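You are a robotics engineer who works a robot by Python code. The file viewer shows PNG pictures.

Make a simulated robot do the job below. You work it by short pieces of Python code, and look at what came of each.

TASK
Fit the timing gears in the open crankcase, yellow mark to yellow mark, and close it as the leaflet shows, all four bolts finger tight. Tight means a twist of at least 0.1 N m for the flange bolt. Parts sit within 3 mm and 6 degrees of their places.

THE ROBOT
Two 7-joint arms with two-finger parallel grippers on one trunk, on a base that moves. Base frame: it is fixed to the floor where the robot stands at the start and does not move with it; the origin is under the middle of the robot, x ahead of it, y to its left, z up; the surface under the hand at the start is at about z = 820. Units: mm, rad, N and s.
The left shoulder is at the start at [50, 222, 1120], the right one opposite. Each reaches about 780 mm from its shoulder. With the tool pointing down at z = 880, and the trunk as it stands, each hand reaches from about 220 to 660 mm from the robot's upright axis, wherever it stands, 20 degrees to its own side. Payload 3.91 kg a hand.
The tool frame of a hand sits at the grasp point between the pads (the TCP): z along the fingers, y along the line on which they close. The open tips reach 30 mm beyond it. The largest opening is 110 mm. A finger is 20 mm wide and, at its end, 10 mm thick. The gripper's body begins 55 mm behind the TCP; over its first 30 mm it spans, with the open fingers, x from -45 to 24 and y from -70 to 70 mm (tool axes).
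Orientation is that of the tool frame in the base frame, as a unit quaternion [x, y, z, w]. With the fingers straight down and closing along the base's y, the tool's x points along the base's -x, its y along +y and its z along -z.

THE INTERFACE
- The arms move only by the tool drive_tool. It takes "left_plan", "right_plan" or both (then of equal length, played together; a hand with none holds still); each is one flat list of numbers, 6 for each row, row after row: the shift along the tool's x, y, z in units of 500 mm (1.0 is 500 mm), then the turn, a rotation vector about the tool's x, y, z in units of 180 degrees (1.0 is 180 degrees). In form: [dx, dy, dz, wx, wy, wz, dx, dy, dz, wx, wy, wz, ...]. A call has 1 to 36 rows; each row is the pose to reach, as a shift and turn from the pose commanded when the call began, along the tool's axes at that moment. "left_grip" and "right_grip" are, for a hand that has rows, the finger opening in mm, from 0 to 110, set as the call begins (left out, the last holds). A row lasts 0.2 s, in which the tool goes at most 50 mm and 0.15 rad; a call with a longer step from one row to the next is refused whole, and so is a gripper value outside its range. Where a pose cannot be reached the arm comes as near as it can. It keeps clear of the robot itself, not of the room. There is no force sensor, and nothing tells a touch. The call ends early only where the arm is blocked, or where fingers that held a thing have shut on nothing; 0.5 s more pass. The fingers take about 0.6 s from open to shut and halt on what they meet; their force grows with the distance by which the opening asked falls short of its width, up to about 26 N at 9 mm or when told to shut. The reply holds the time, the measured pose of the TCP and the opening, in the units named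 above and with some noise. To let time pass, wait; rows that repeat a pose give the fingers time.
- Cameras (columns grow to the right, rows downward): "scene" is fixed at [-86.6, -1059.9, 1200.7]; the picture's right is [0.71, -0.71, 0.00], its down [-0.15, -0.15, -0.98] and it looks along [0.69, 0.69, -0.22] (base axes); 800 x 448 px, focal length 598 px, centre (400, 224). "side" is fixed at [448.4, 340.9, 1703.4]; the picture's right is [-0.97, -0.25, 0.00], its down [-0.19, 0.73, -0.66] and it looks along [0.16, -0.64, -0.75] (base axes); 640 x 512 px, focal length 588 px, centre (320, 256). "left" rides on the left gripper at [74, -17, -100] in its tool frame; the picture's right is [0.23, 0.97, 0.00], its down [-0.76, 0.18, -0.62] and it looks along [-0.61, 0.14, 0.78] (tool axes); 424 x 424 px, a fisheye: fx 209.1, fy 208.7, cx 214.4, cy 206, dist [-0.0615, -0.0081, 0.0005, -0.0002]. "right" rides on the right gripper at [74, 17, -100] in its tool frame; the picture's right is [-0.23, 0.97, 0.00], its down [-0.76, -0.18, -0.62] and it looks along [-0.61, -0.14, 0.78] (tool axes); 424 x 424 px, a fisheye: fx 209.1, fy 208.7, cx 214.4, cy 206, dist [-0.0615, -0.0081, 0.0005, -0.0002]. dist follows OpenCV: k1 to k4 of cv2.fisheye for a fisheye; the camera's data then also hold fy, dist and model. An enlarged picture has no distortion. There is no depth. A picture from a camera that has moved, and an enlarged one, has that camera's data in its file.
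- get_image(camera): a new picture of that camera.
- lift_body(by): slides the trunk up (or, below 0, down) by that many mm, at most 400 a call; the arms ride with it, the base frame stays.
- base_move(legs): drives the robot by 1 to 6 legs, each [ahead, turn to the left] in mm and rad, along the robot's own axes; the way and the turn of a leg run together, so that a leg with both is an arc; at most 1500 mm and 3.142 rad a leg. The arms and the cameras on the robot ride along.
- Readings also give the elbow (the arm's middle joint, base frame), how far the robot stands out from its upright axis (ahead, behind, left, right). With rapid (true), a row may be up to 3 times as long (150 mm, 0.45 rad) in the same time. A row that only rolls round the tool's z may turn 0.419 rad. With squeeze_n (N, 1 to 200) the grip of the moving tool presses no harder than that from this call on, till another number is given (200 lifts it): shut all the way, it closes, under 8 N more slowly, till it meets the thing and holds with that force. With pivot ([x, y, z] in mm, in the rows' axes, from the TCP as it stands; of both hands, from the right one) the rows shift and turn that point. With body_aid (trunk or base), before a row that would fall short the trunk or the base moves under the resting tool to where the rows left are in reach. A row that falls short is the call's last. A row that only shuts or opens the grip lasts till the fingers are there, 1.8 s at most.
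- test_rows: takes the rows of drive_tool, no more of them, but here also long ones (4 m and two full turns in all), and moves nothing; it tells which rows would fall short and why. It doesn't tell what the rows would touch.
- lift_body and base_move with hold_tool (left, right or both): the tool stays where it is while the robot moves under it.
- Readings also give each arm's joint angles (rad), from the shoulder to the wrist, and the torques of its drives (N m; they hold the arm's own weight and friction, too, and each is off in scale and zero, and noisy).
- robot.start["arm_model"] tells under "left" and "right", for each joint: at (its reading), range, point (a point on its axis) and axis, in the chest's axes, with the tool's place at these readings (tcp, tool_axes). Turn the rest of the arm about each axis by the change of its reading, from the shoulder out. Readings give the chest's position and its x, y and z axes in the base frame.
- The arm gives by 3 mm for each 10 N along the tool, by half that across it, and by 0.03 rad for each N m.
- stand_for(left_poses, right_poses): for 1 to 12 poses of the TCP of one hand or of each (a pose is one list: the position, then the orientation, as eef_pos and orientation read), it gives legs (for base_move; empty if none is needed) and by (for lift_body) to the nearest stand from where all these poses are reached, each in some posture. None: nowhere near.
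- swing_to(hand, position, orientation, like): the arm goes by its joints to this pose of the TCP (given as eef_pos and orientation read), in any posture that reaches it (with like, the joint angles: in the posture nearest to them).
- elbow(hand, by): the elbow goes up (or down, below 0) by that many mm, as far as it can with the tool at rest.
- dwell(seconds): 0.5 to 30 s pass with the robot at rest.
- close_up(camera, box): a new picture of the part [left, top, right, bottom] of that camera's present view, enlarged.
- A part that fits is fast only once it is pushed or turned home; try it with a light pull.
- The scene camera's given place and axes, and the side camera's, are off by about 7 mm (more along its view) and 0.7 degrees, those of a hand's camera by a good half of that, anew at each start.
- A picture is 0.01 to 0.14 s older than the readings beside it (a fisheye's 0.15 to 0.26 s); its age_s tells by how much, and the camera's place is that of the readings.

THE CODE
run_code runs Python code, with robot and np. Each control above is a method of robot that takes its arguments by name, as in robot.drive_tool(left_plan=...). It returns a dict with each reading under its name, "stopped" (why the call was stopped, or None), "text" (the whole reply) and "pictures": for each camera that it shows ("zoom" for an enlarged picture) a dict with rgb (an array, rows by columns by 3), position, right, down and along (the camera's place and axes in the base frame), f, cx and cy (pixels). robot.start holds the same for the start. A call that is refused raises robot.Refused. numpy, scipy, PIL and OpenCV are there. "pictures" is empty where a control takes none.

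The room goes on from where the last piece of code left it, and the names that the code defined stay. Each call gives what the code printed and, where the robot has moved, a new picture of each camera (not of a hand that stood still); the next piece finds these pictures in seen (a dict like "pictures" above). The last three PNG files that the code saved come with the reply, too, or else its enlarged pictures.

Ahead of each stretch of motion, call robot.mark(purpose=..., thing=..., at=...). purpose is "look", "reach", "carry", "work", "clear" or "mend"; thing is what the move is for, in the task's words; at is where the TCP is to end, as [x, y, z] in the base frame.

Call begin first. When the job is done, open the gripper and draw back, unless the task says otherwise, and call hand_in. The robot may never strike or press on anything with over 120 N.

Request:
begin()

```text
The code runs in /workdir/runs/start0.
t: 0.0
left_eef_pos: [340.6, -37.1, 1260.0]
left_orientation: [0.0, 1.0, -0.001, 0.0]
left_gripper_width: 110.1
left_joint angles: [2.292, 0.03, -1.365, 1.175, 2.208, -1.997, 1.365]
left_joint torques: [6.72, 4.75, 4.63, -2.11, 0.0, 0.09, 0.11]
left_elbow: [273.3, 210.3, 1320.2]
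right_eef_pos: [309.4, -410.8, 1132.7]
right_orientation: [0.0, 1.0, 0.0, -0.001]
right_gripper_width: 110.0
right_joint angles: [0.195, 1.967, 0.215, 1.873, 2.084, -1.826, 0.374]
right_joint torques: [5.2, 10.94, 4.83, -1.76, -0.05, -0.09, 0.01]
right_elbow: [49.0, -494.6, 1241.0]
trunk travel left (down, up): [-362.0, 121.0]
robot x, y, heading: [4.1, -1.9, -0.0]
stands out: [384.0, 293.0, 293.0, 564.0]
chest position: [-0.6, -0.1, 1120.4]
chest axes: [[1.0, 0.0, 0.0], [0.0, 1.0, 0.0], [0.0, 0.0, 1.0]]
at 0 s; pictures: scene, right, left, side
```

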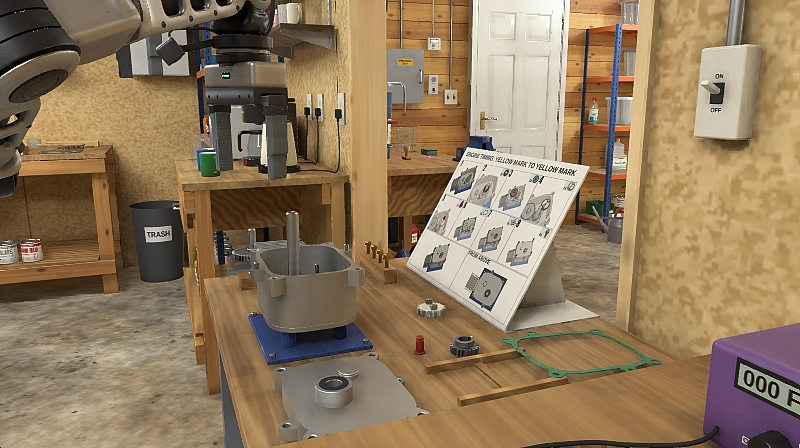

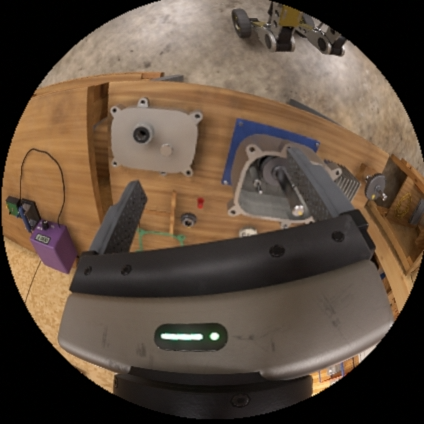

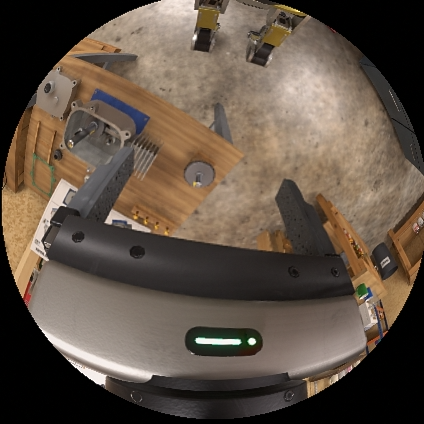

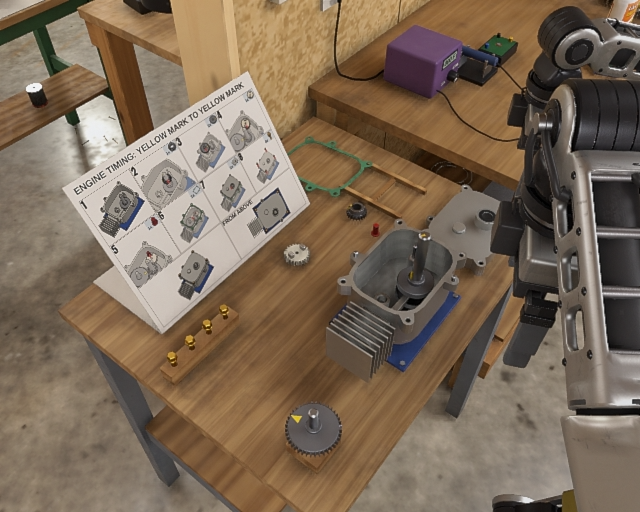

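```python
from PIL import Image
import cv2
def save(p,name,scale=1):
    im=Image.fromarray(p['rgb'] if isinstance(p,dict) else p)
    if scale!=1: im=im.resize((int(im.width*scale),int(im.height*scale)),Image.LANCZOS)
    im.save(name)
r=robot.close_up(camera='side',box=[60,60,320,340]); print(r['text']); z=r['pictures']['zoom']; print({k:(v if k!='rgb' else v.shape) for k,v in z.items()}); save(z,'a.png')
r=robot.close_up(camera='scene',box=[400,140,600,340]); z=r['pictures']['zoom']; save(z,'b.png')
print(robot.start.keys()); print(robot.start['arm_model'])
```

```text
1.83 times; it has an f, cx and cy of its own
{'position': array([ 448.4,  340.9, 1703.4]), 'right': array([-0.9689, -0.2473,  0.    ]), 'down': array([-0.1858,  0.7281, -0.6598]), 'along': array([ 0.1632, -0.6393, -0.7514]), 'f': 1074.7, 'cx': 557.7, 'cy': 358.4, 'age_s': 0.036, 'rgb': (512, 640, 3)}
dict_keys(['stopped', 'text', 't', 'left_eef_pos', 'left_orientation', 'left_gripper_width', 'left_joint angles', 'left_joint torques', 'left_elbow', 'right_eef_pos', 'right_orientation', 'right_gripper_width', 'right_joint angles', 'right_joint torques', 'right_elbow', 'trunk travel left (down, up)', 'robot x, y, heading', 'stands out', 'chest position', 'chest axes', 'pictures', 'arm_model'])
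{'left': {'at': [2.29144, 0.02932, -1.36502, 1.17408, 2.20837, -1.99753, 1.36555], 'range': [[-1.15192, 2.96706], [-0.40143, 2.56563], [-2.56563, 2.56563], [0.03491, 2.51327], [-2.86234, 2.86234], [-2.00713, 2.00713], [-3.00197, 3.00197]], 'point': [[50.0, 157.8, 0.0], [50.0, 222.2, 0.0], [117.1, 224.9, 58.9], [271.2, 211.4, 199.8], [303.1, 137.4, 248.7], [339.5, -37.1, 329.8], [339.5, -37.1, 274.8]], 'axis': [[0.0, -1.0, 0.0], [-0.6599, 0.0, 0.7514], [-0.751, -0.0294, -0.6596], [0.6505, -0.2043, -0.7315], [-0.1857, 0.8911, -0.414], [-0.979, -0.204, 0.0001], [0.0001, 0.0002, 1.0]], 'slides': [False, False, False, False, False, False, False], 'tcp': [339.5, -37.2, 139.8], 'tool_axes': [[-1.0, -0.0002, 0.0001], [-0.0002, 1.0, -0.0002], [-0.0001, -0.0002, -1.0]]}, 'right': {'at': [0.19565, 1.96699, 0.21485, 1.87361, 2.0848, -1.82596, 0.37333], 'range': [[-1.15192, 2.96706], [-0.40143, 2.56563], [-2.56563, 2.56563], [0.03491, 2.51327], [-2.86234, 2.86234], [-2.00713, 2.00713], [-3.00197, 3.00197]], 'point': [[50.0, -157.8, 0.0], [50.0, -222.2, 0.0], [43.3, -304.6, 33.8], [46.1, -495.1, 120.3], [133.1, -479.7, 153.1], [309.5, -410.4, 202.6], [309.5, -410.4, 147.6]], 'axis': [[0.0, -1.0, 0.0], [-0.9809, 0.0, -0.1944], [-0.075, -0.9225, 0.3786], [-0.3843, 0.3771, 0.8427], [0.9007, 0.3536, 0.2526], [0.3655, -0.9308, -0.0002], [0.0, 0.0002, -1.0]], 'slides': [False, False, False, False, False, False, False], 'tcp': [309.5, -410.4, 12.6], 'tool_axes': [[-1.0, -0.0008, 0.0], [-0.0008, 1.0, 0.0002], [0.0, 0.0002, -1.0]]}}
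at 0 s; pictures: a.png, b.png
```

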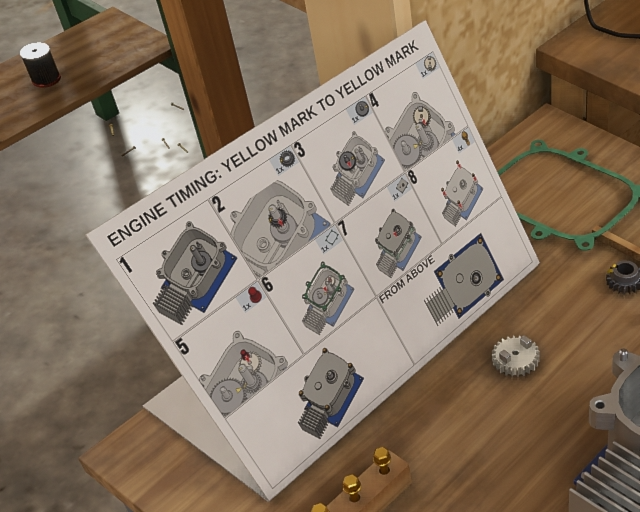

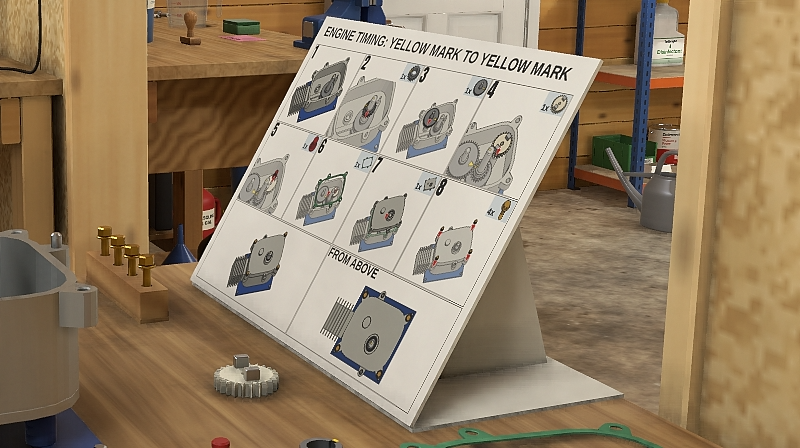

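```python
def zoom(cam,box,name=None,scale=1):
    r=robot.close_up(camera=cam,box=list(map(float,box))); z=r['pictures']['zoom']
    if name: save(z,name,scale)
    return z
z=zoom('side',[80,150,187,235],'a.png',2)
z=zoom('side',[165,85,272,170],'b.png',2)
z=zoom('side',[105,200,212,285],'c.png',2)
```

```text
at 0 s; pictures: a.png, b.png, c.png
```

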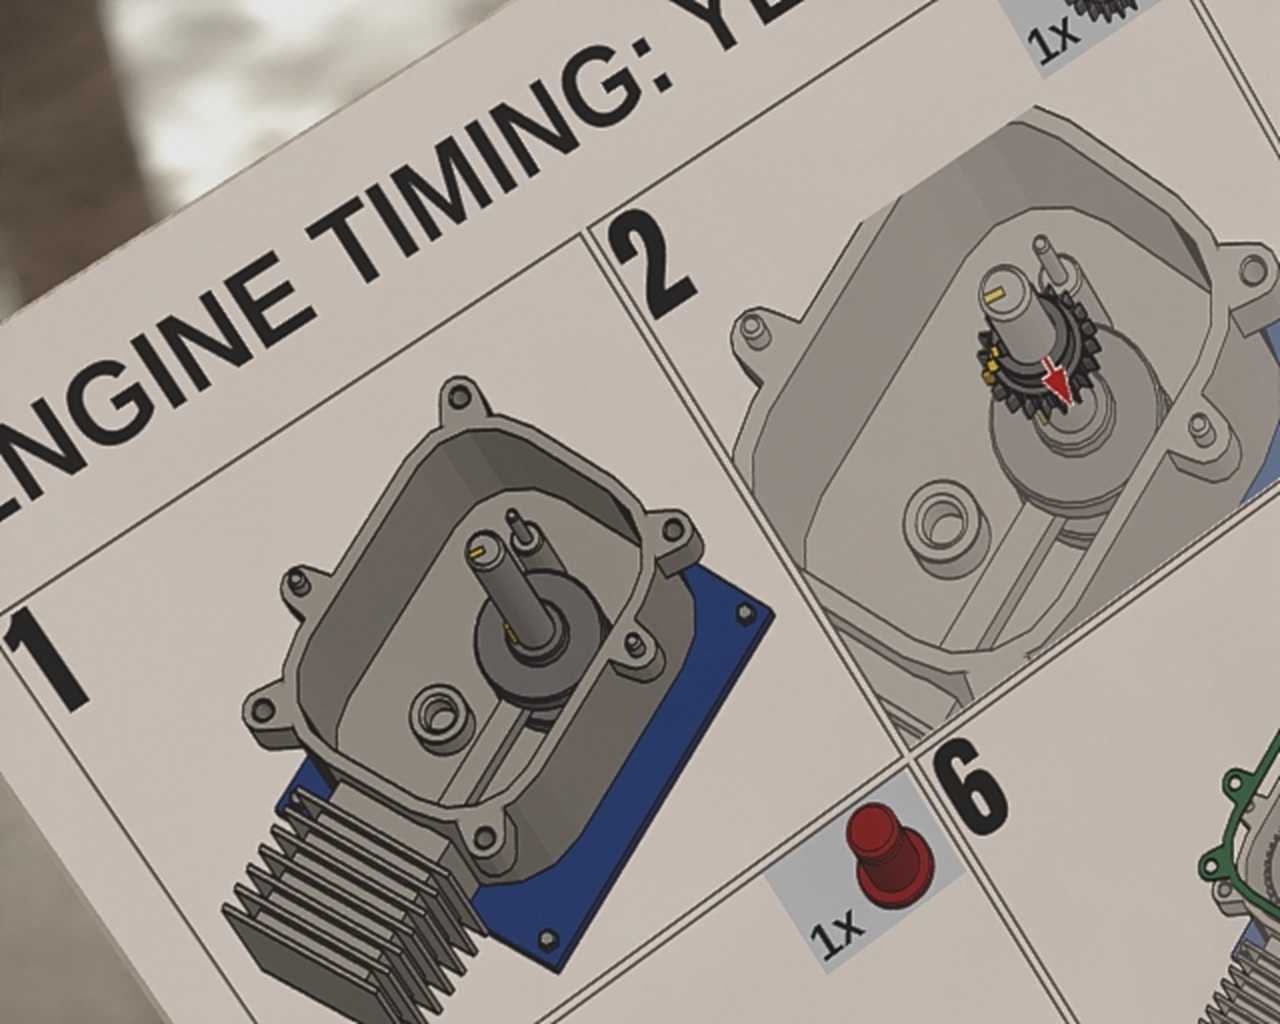

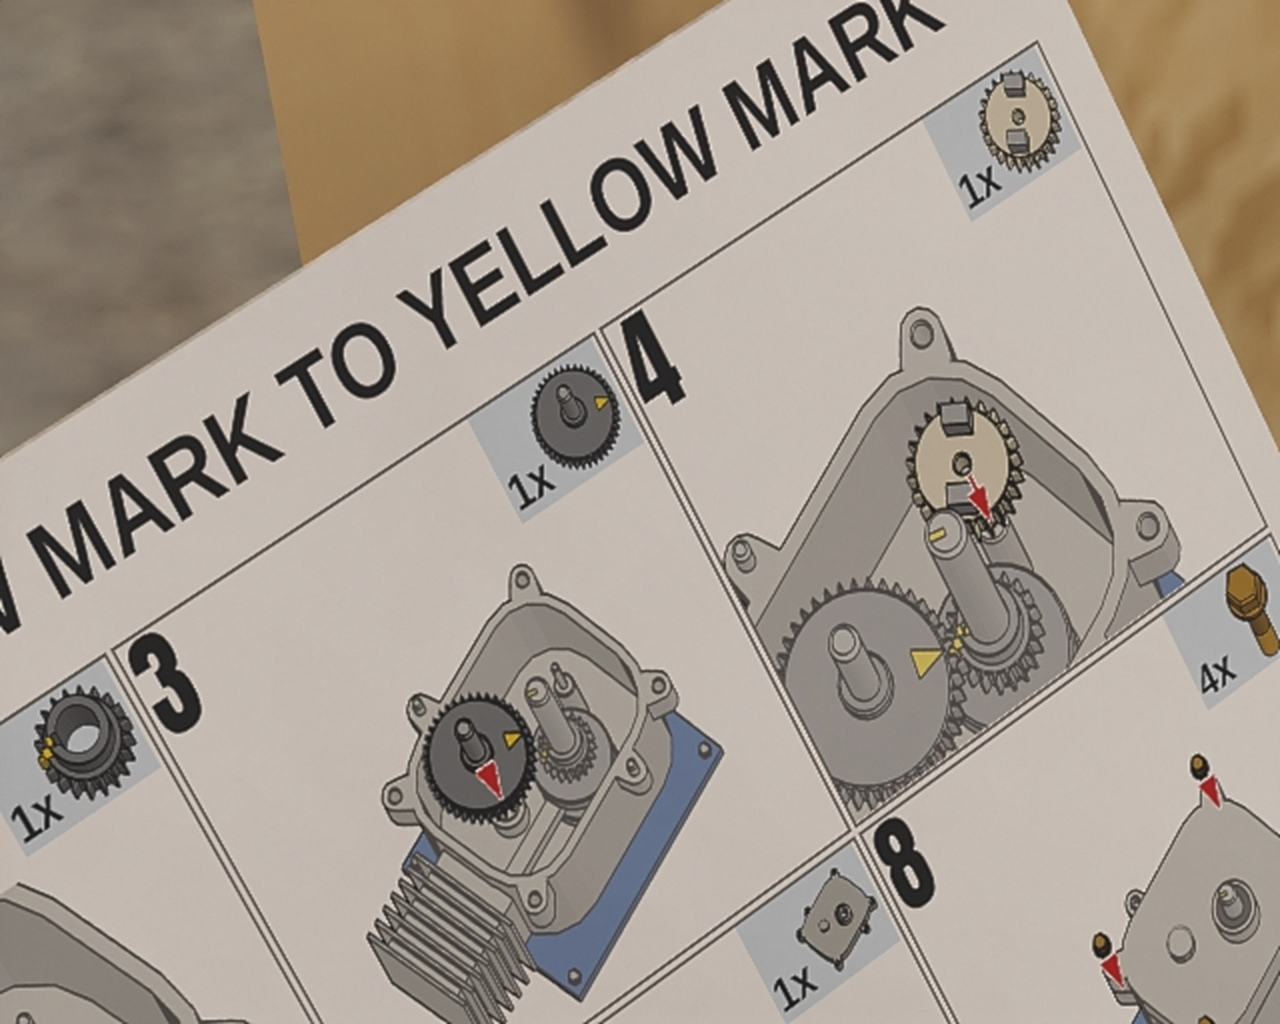

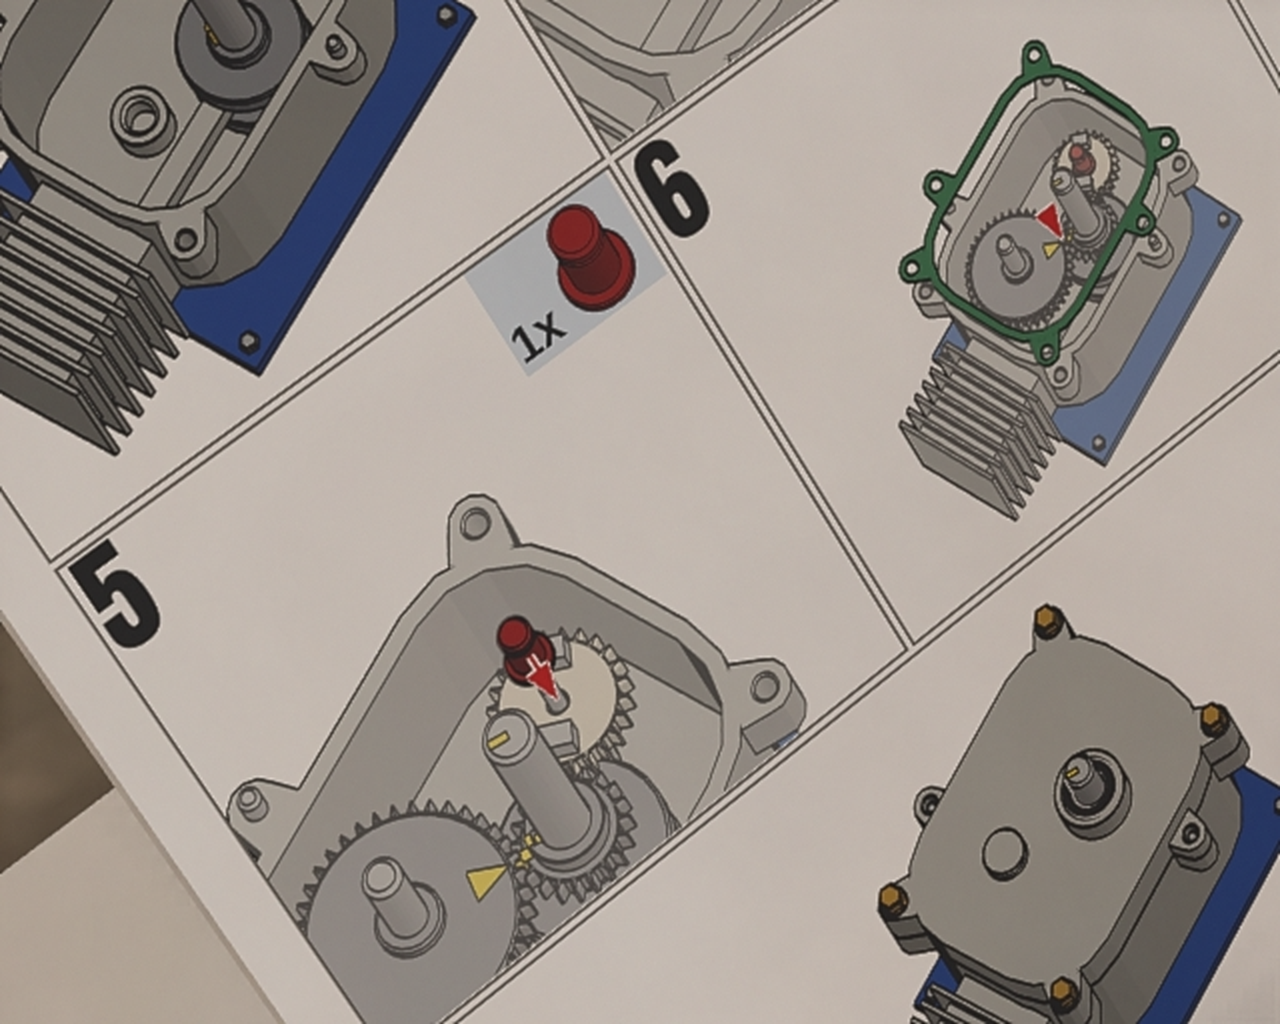

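```python
z=zoom('side',[200,140,307,240],'a.png',2)
z=zoom('side',[330,215,480,335],'b.png',2)
z=zoom('scene',[230,200,390,370],'c.png',2)
```

```text
at 0 s; pictures: a.png, b.png, c.png
```

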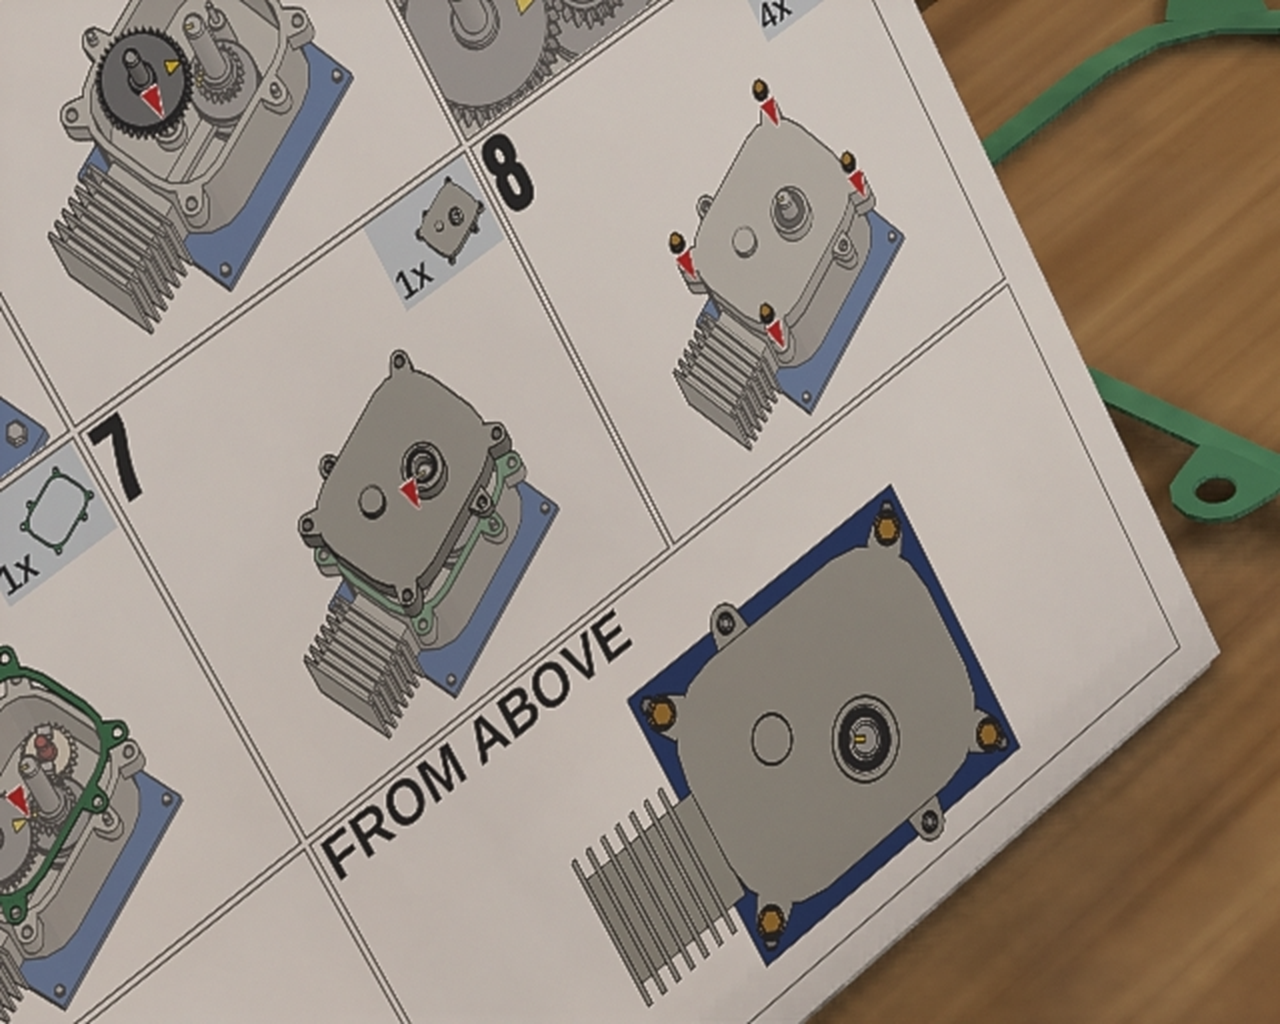

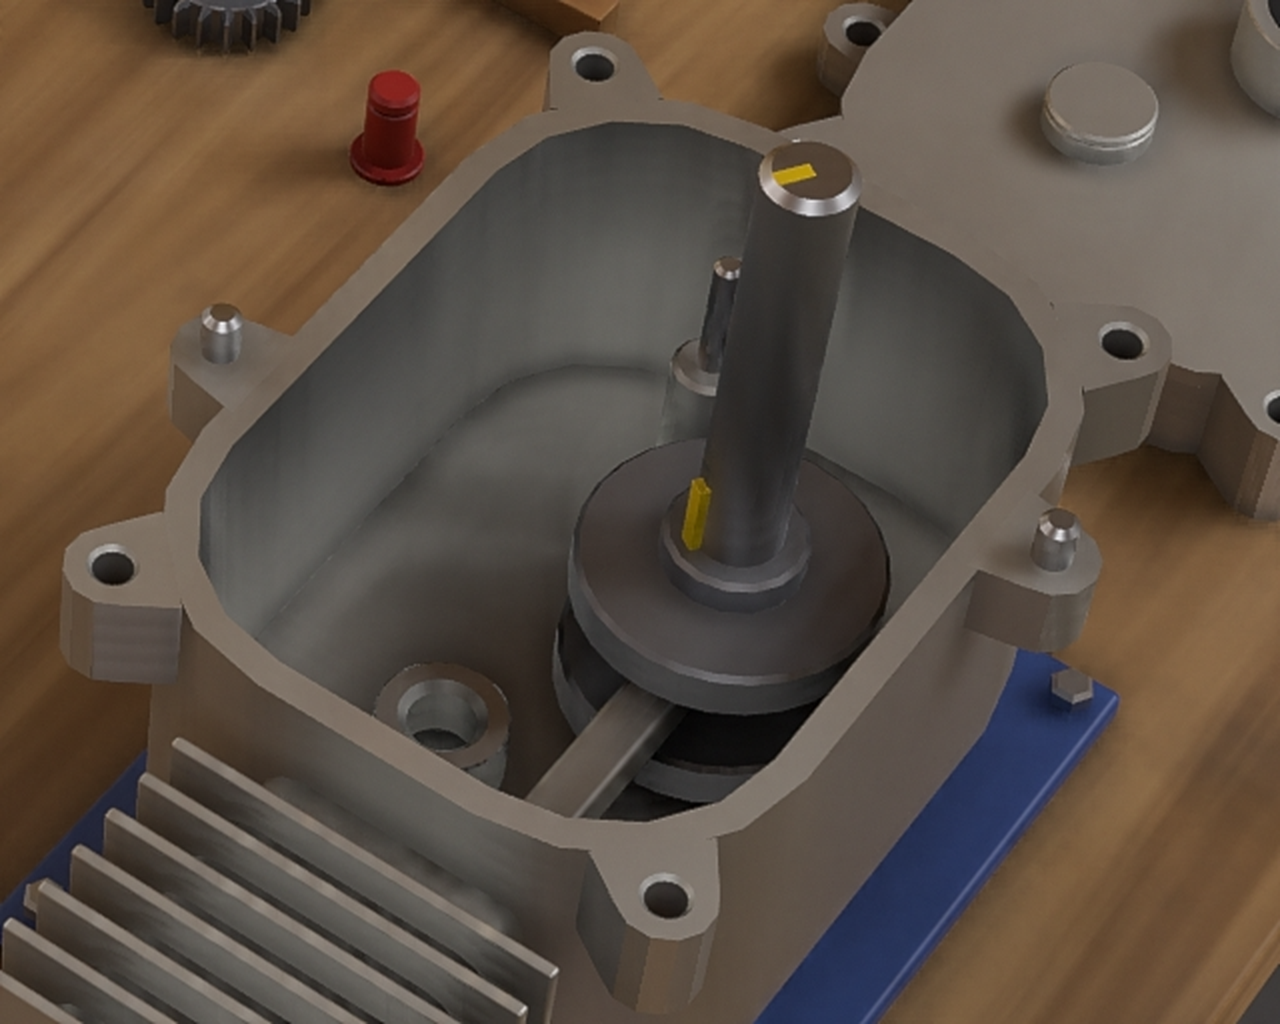

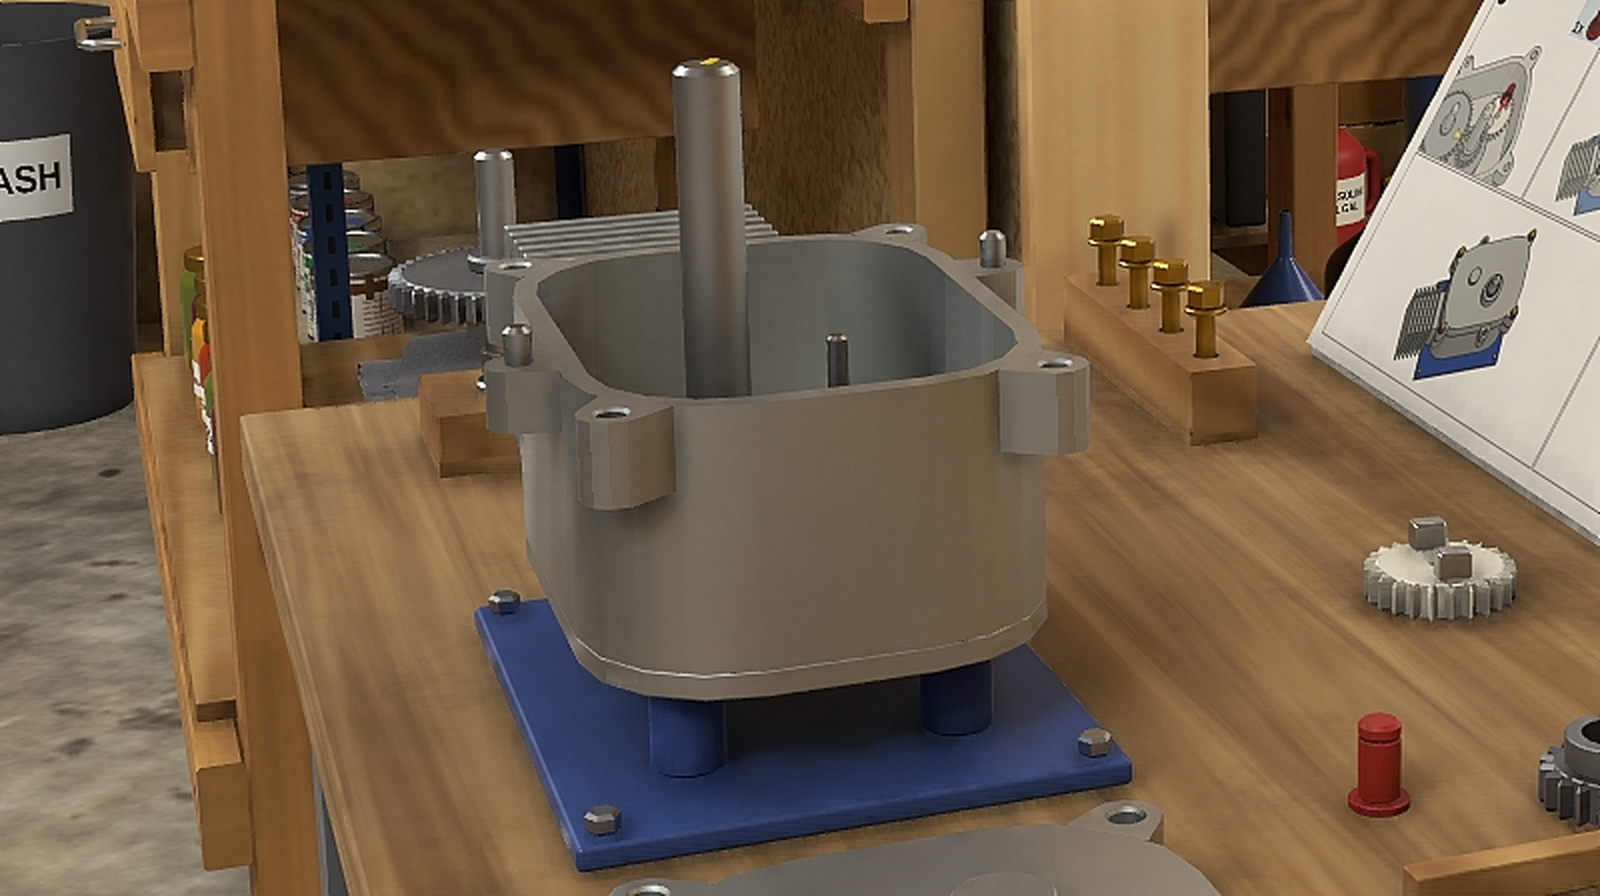

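```python
z=zoom('side',[275,185,395,275],'a.png',2)
z=zoom('side',[260,390,367,475],'b.png',2)
z=zoom('scene',[400,290,533,365],'c.png',2)
```

```text
at 0 s; pictures: a.png, b.png, c.png
```

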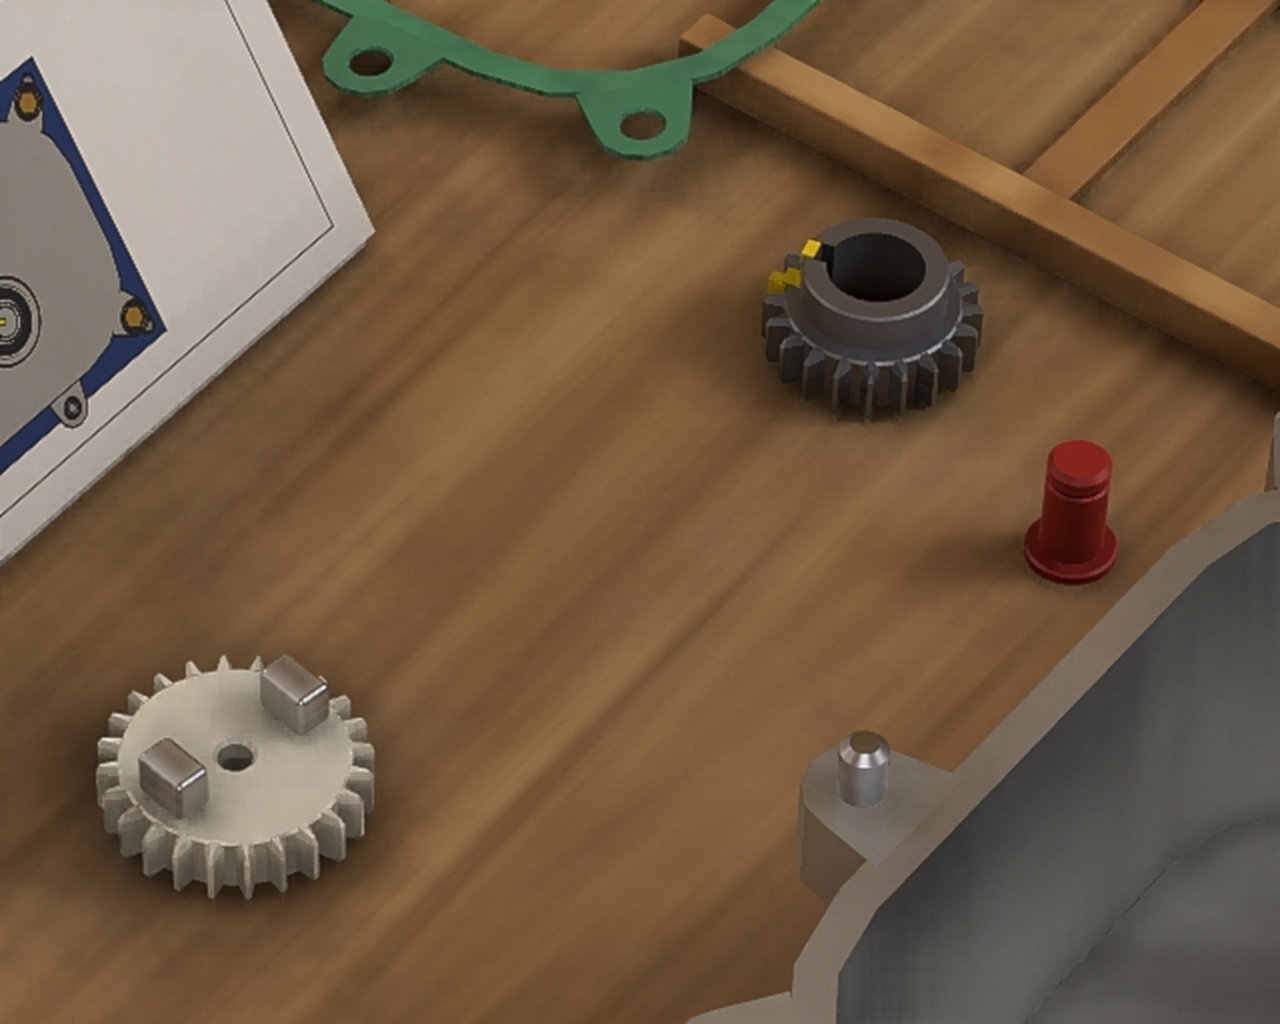

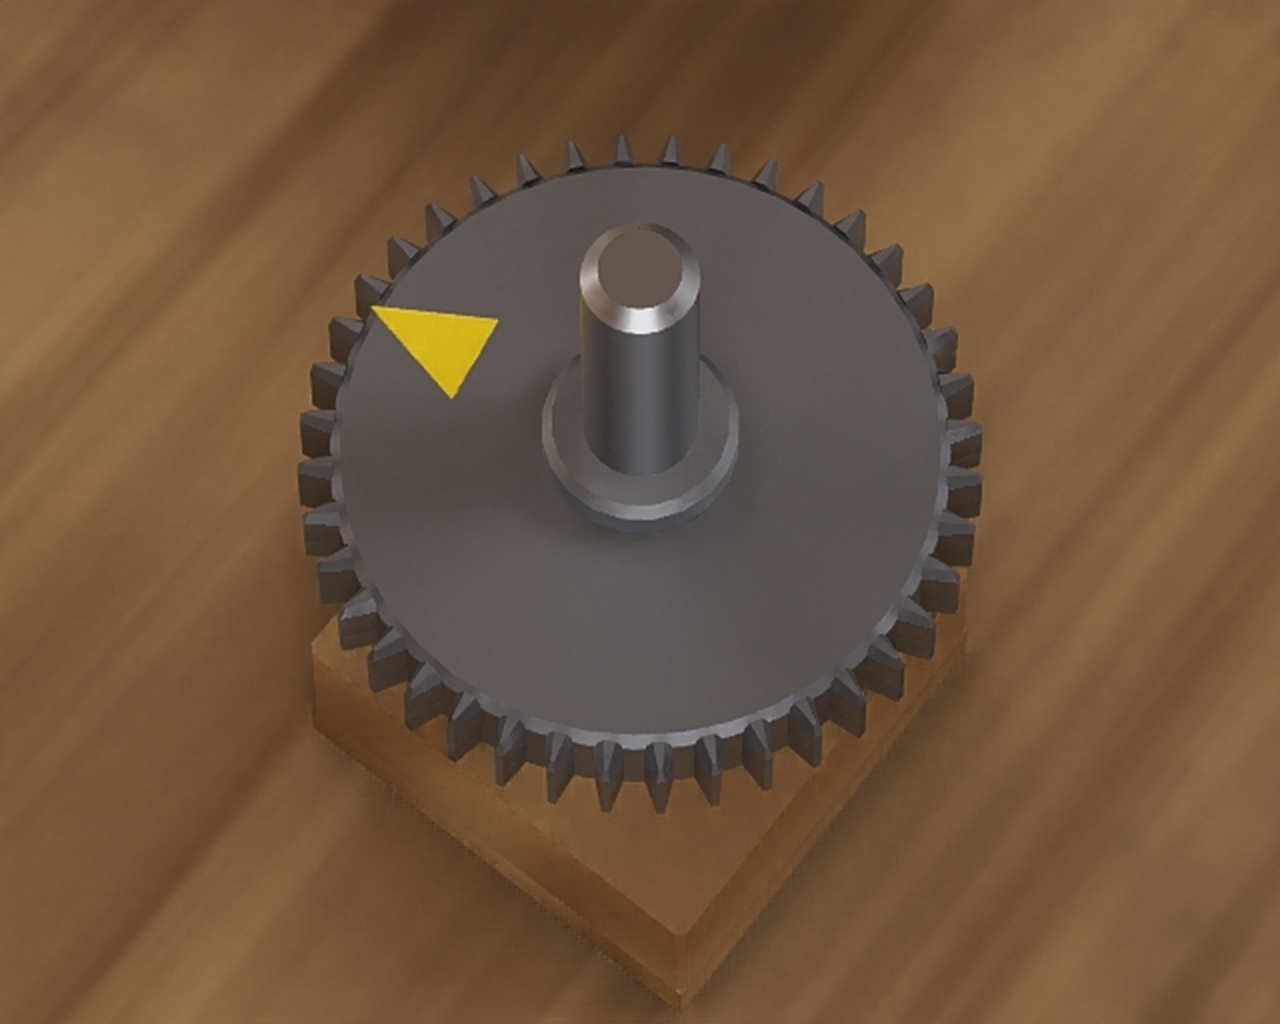

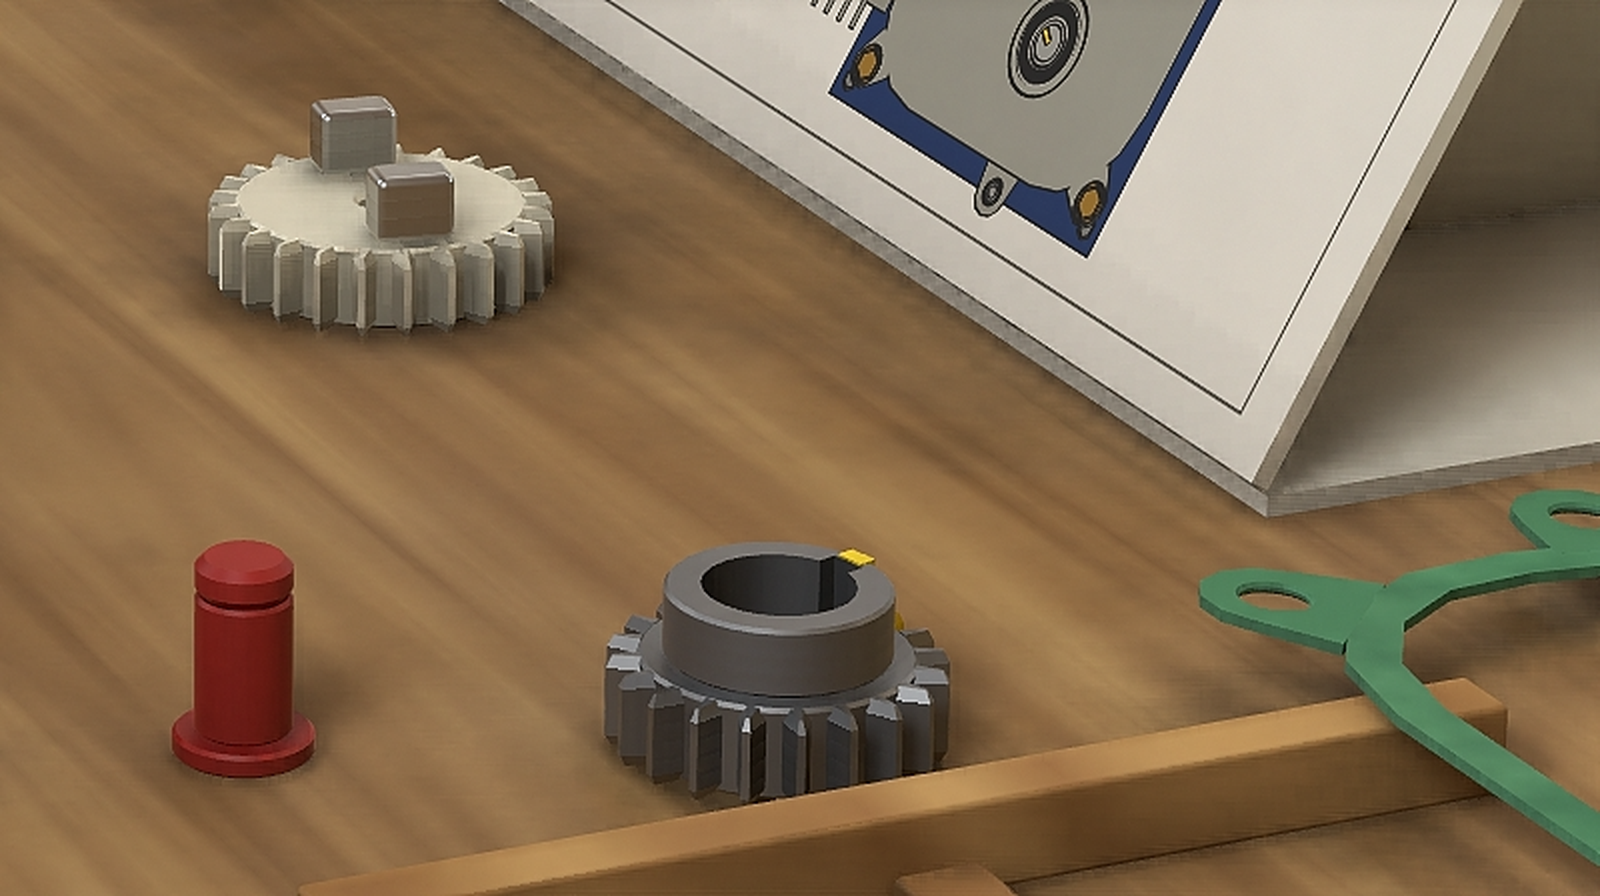

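```python
z=zoom('scene',[415,310,675,420],'a.png',2)
z=zoom('scene',[265,340,445,448],'b.png',2)
z=zoom('side',[275,115,445,235],'c.png',2)
```

```text
at 0 s; pictures: a.png, b.png, c.png
```

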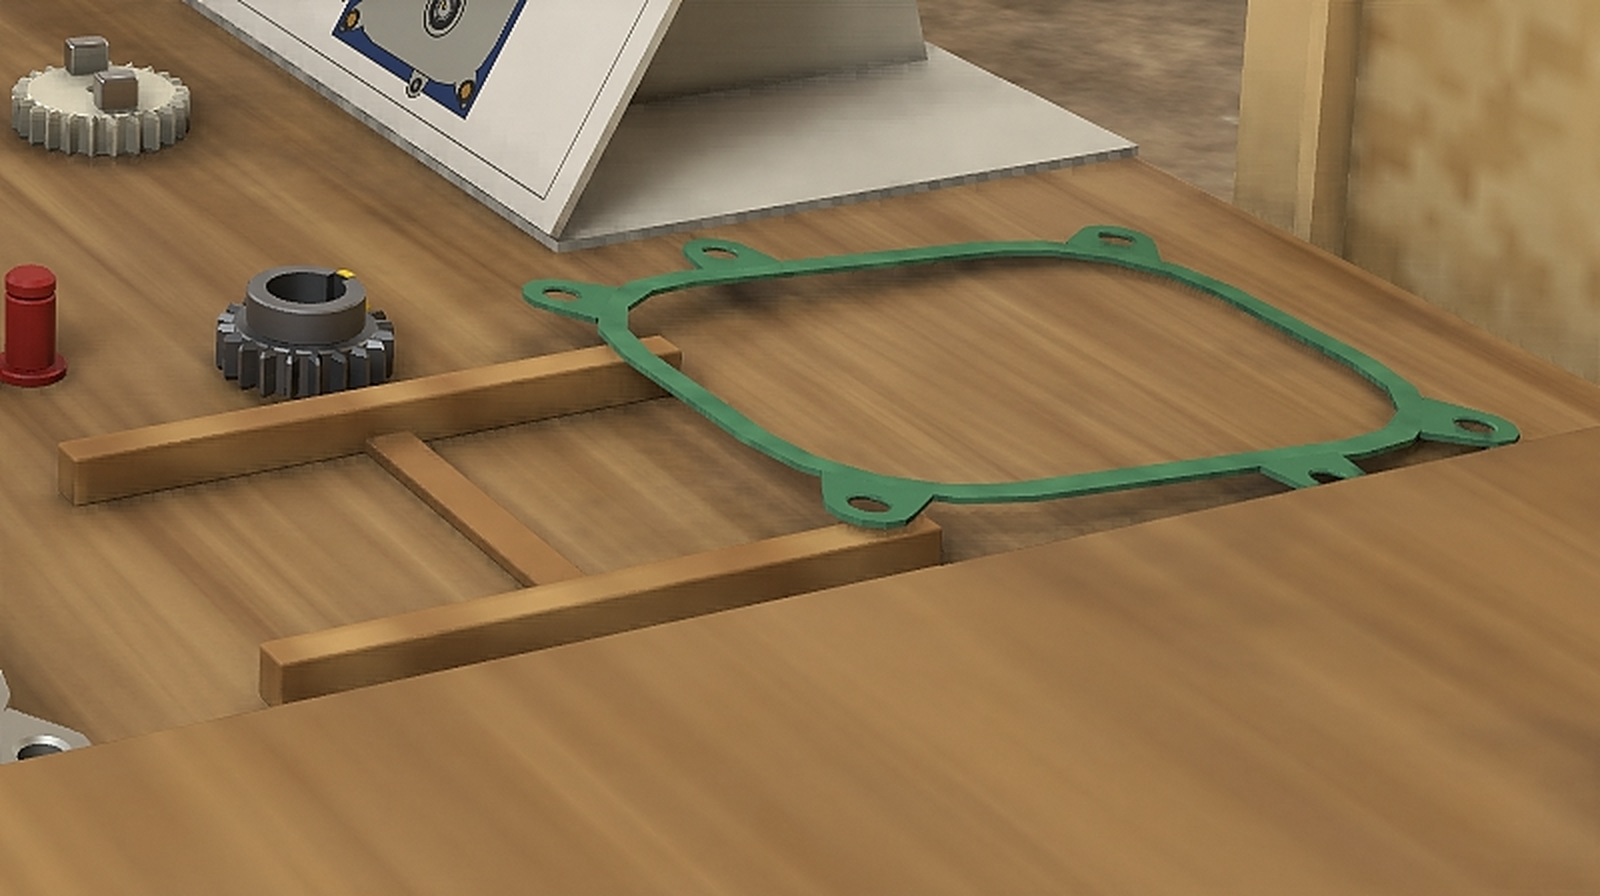

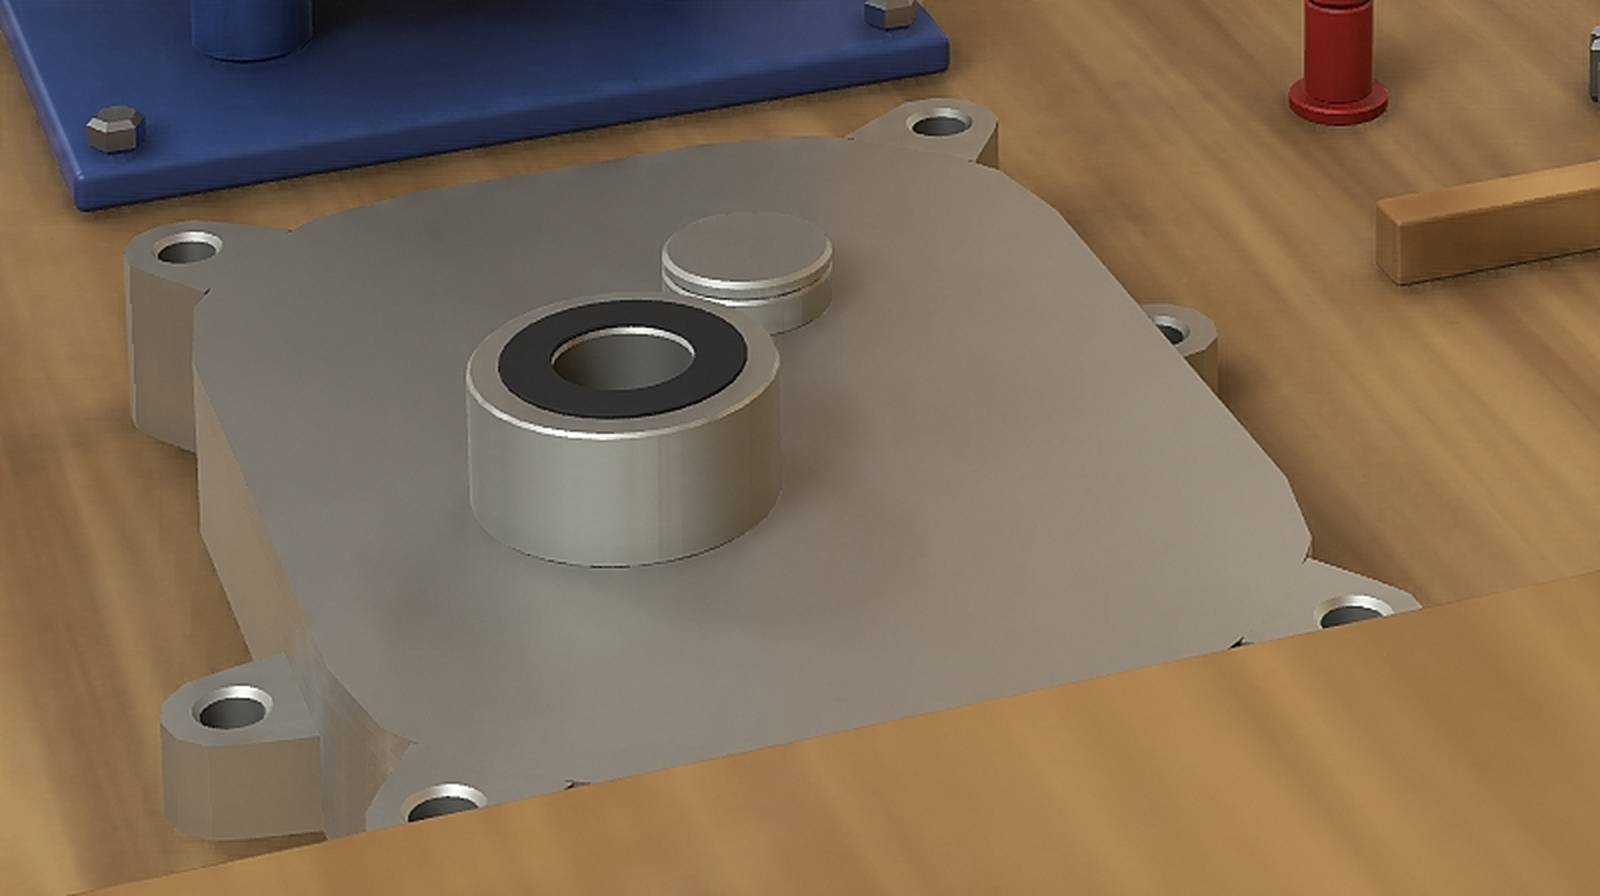

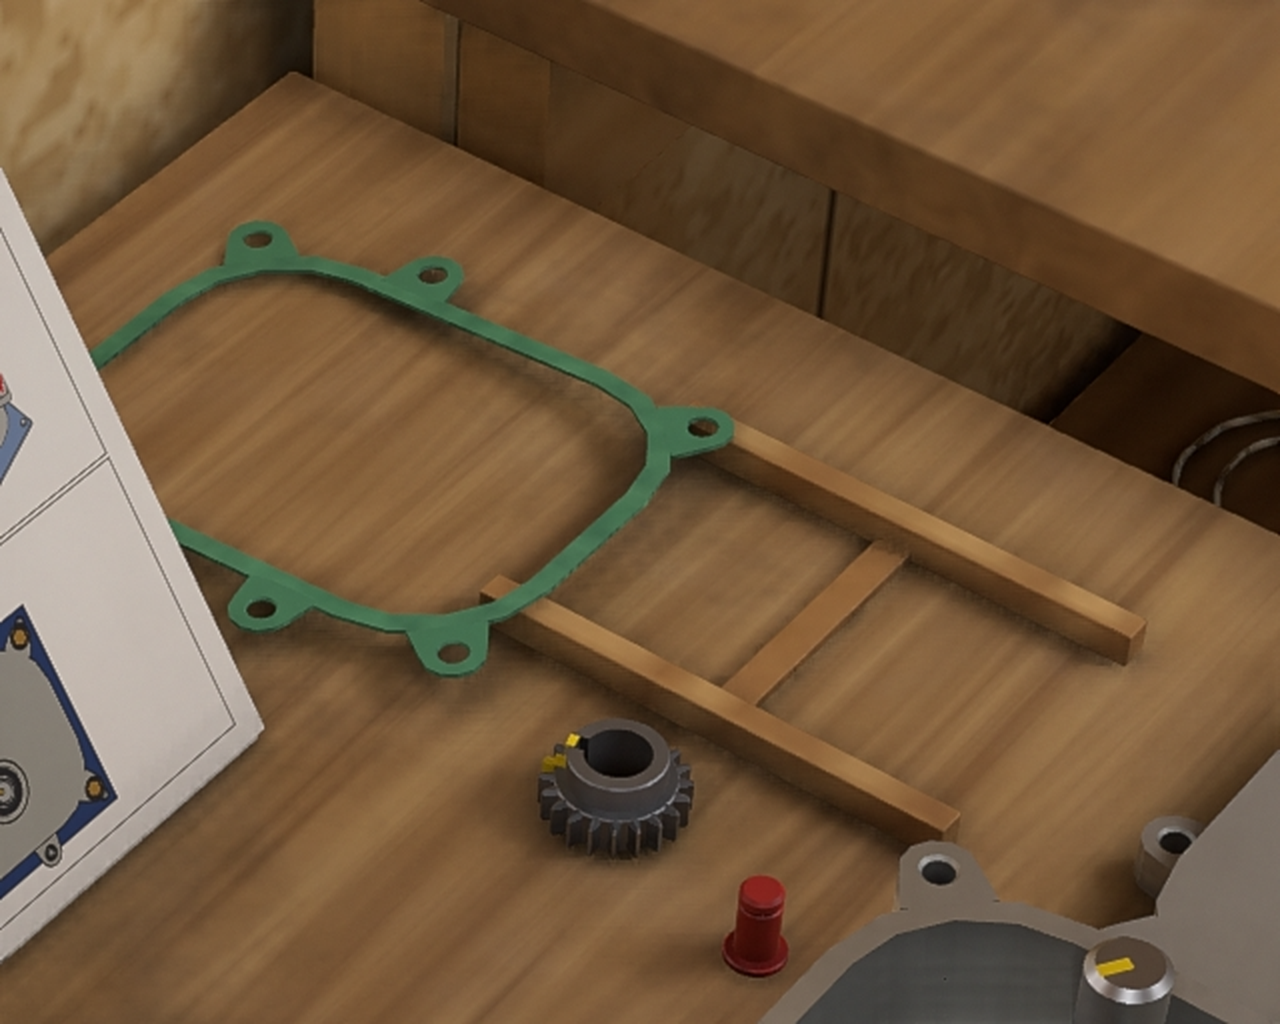

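```python
from scipy.spatial.transform import Rotation as Rot
from scipy.optimize import least_squares
np.set_printoptions(precision=2,suppress=True,linewidth=160)
PICS={}
STATE=dict(robot.start)
def snap(cam,box,key,name=None,scale=2):
    r=robot.close_up(camera=cam,box=list(map(float,box))); z=dict(r['pictures']['zoom'])
    z['cam']=cam; z['scale']=scale
    if cam in('left','right'):
        z['tp']=np.array(STATE[cam+'_eef_pos']); z['tq']=np.array(STATE[cam+'_orientation'])
    PICS[key]=z
    if name: save(z,name,scale)
    z['keys']=list(r.keys())
    return z
z=snap('right',[215,110,335,230],'r0case','a.png',2.5)
print({k:(v if k!='rgb' else v.shape) for k,v in z.items()})
z=snap('right',[95,85,215,205],'r0cover','b.png',2.5)
z=snap('right',[130,170,230,270],'r0gear','c.png',2.5)
print({k:(v if k!='rgb' else v.shape) for k,v in robot.start['pictures']['right'].items()})
```

```text
{'position': array([ 235.2, -394.1, 1232.7]), 'right': array([ 0.23,  0.97, -0.  ]), 'down': array([ 0.76, -0.18,  0.62]), 'along': array([ 0.61, -0.14, -0.78]), 'f': 563.9, 'cx': -1.7, 'cy': 343.5, 'age_s': 0.231, 'rgb': (424, 424, 3), 'cam': 'right', 'scale': 2.5, 'tp': array([ 309.4, -410.8, 1132.7]), 'tq': array([ 0.,  1.,  0., -0.]), 'keys': ['stopped', 'text', '2.70 times; it has an f, cx and cy of its own', 'pictures']}
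{'position': array([ 235.2, -394.1, 1232.7]), 'right': array([ 0.23,  0.97, -0.  ]), 'down': array([ 0.76, -0.18,  0.62]), 'along': array([ 0.61, -0.14, -0.78]), 'f': 209.1, 'cx': 214.4, 'cy': 206.0, 'fy': 208.7, 'dist': array([-0.06, -0.01,  0.  , -0.  ]), 'model': 'fisheye', 'age_s': 0.231, 'rgb': (424, 424, 3)}
at 0 s; pictures: a.png, b.png, c.png
```

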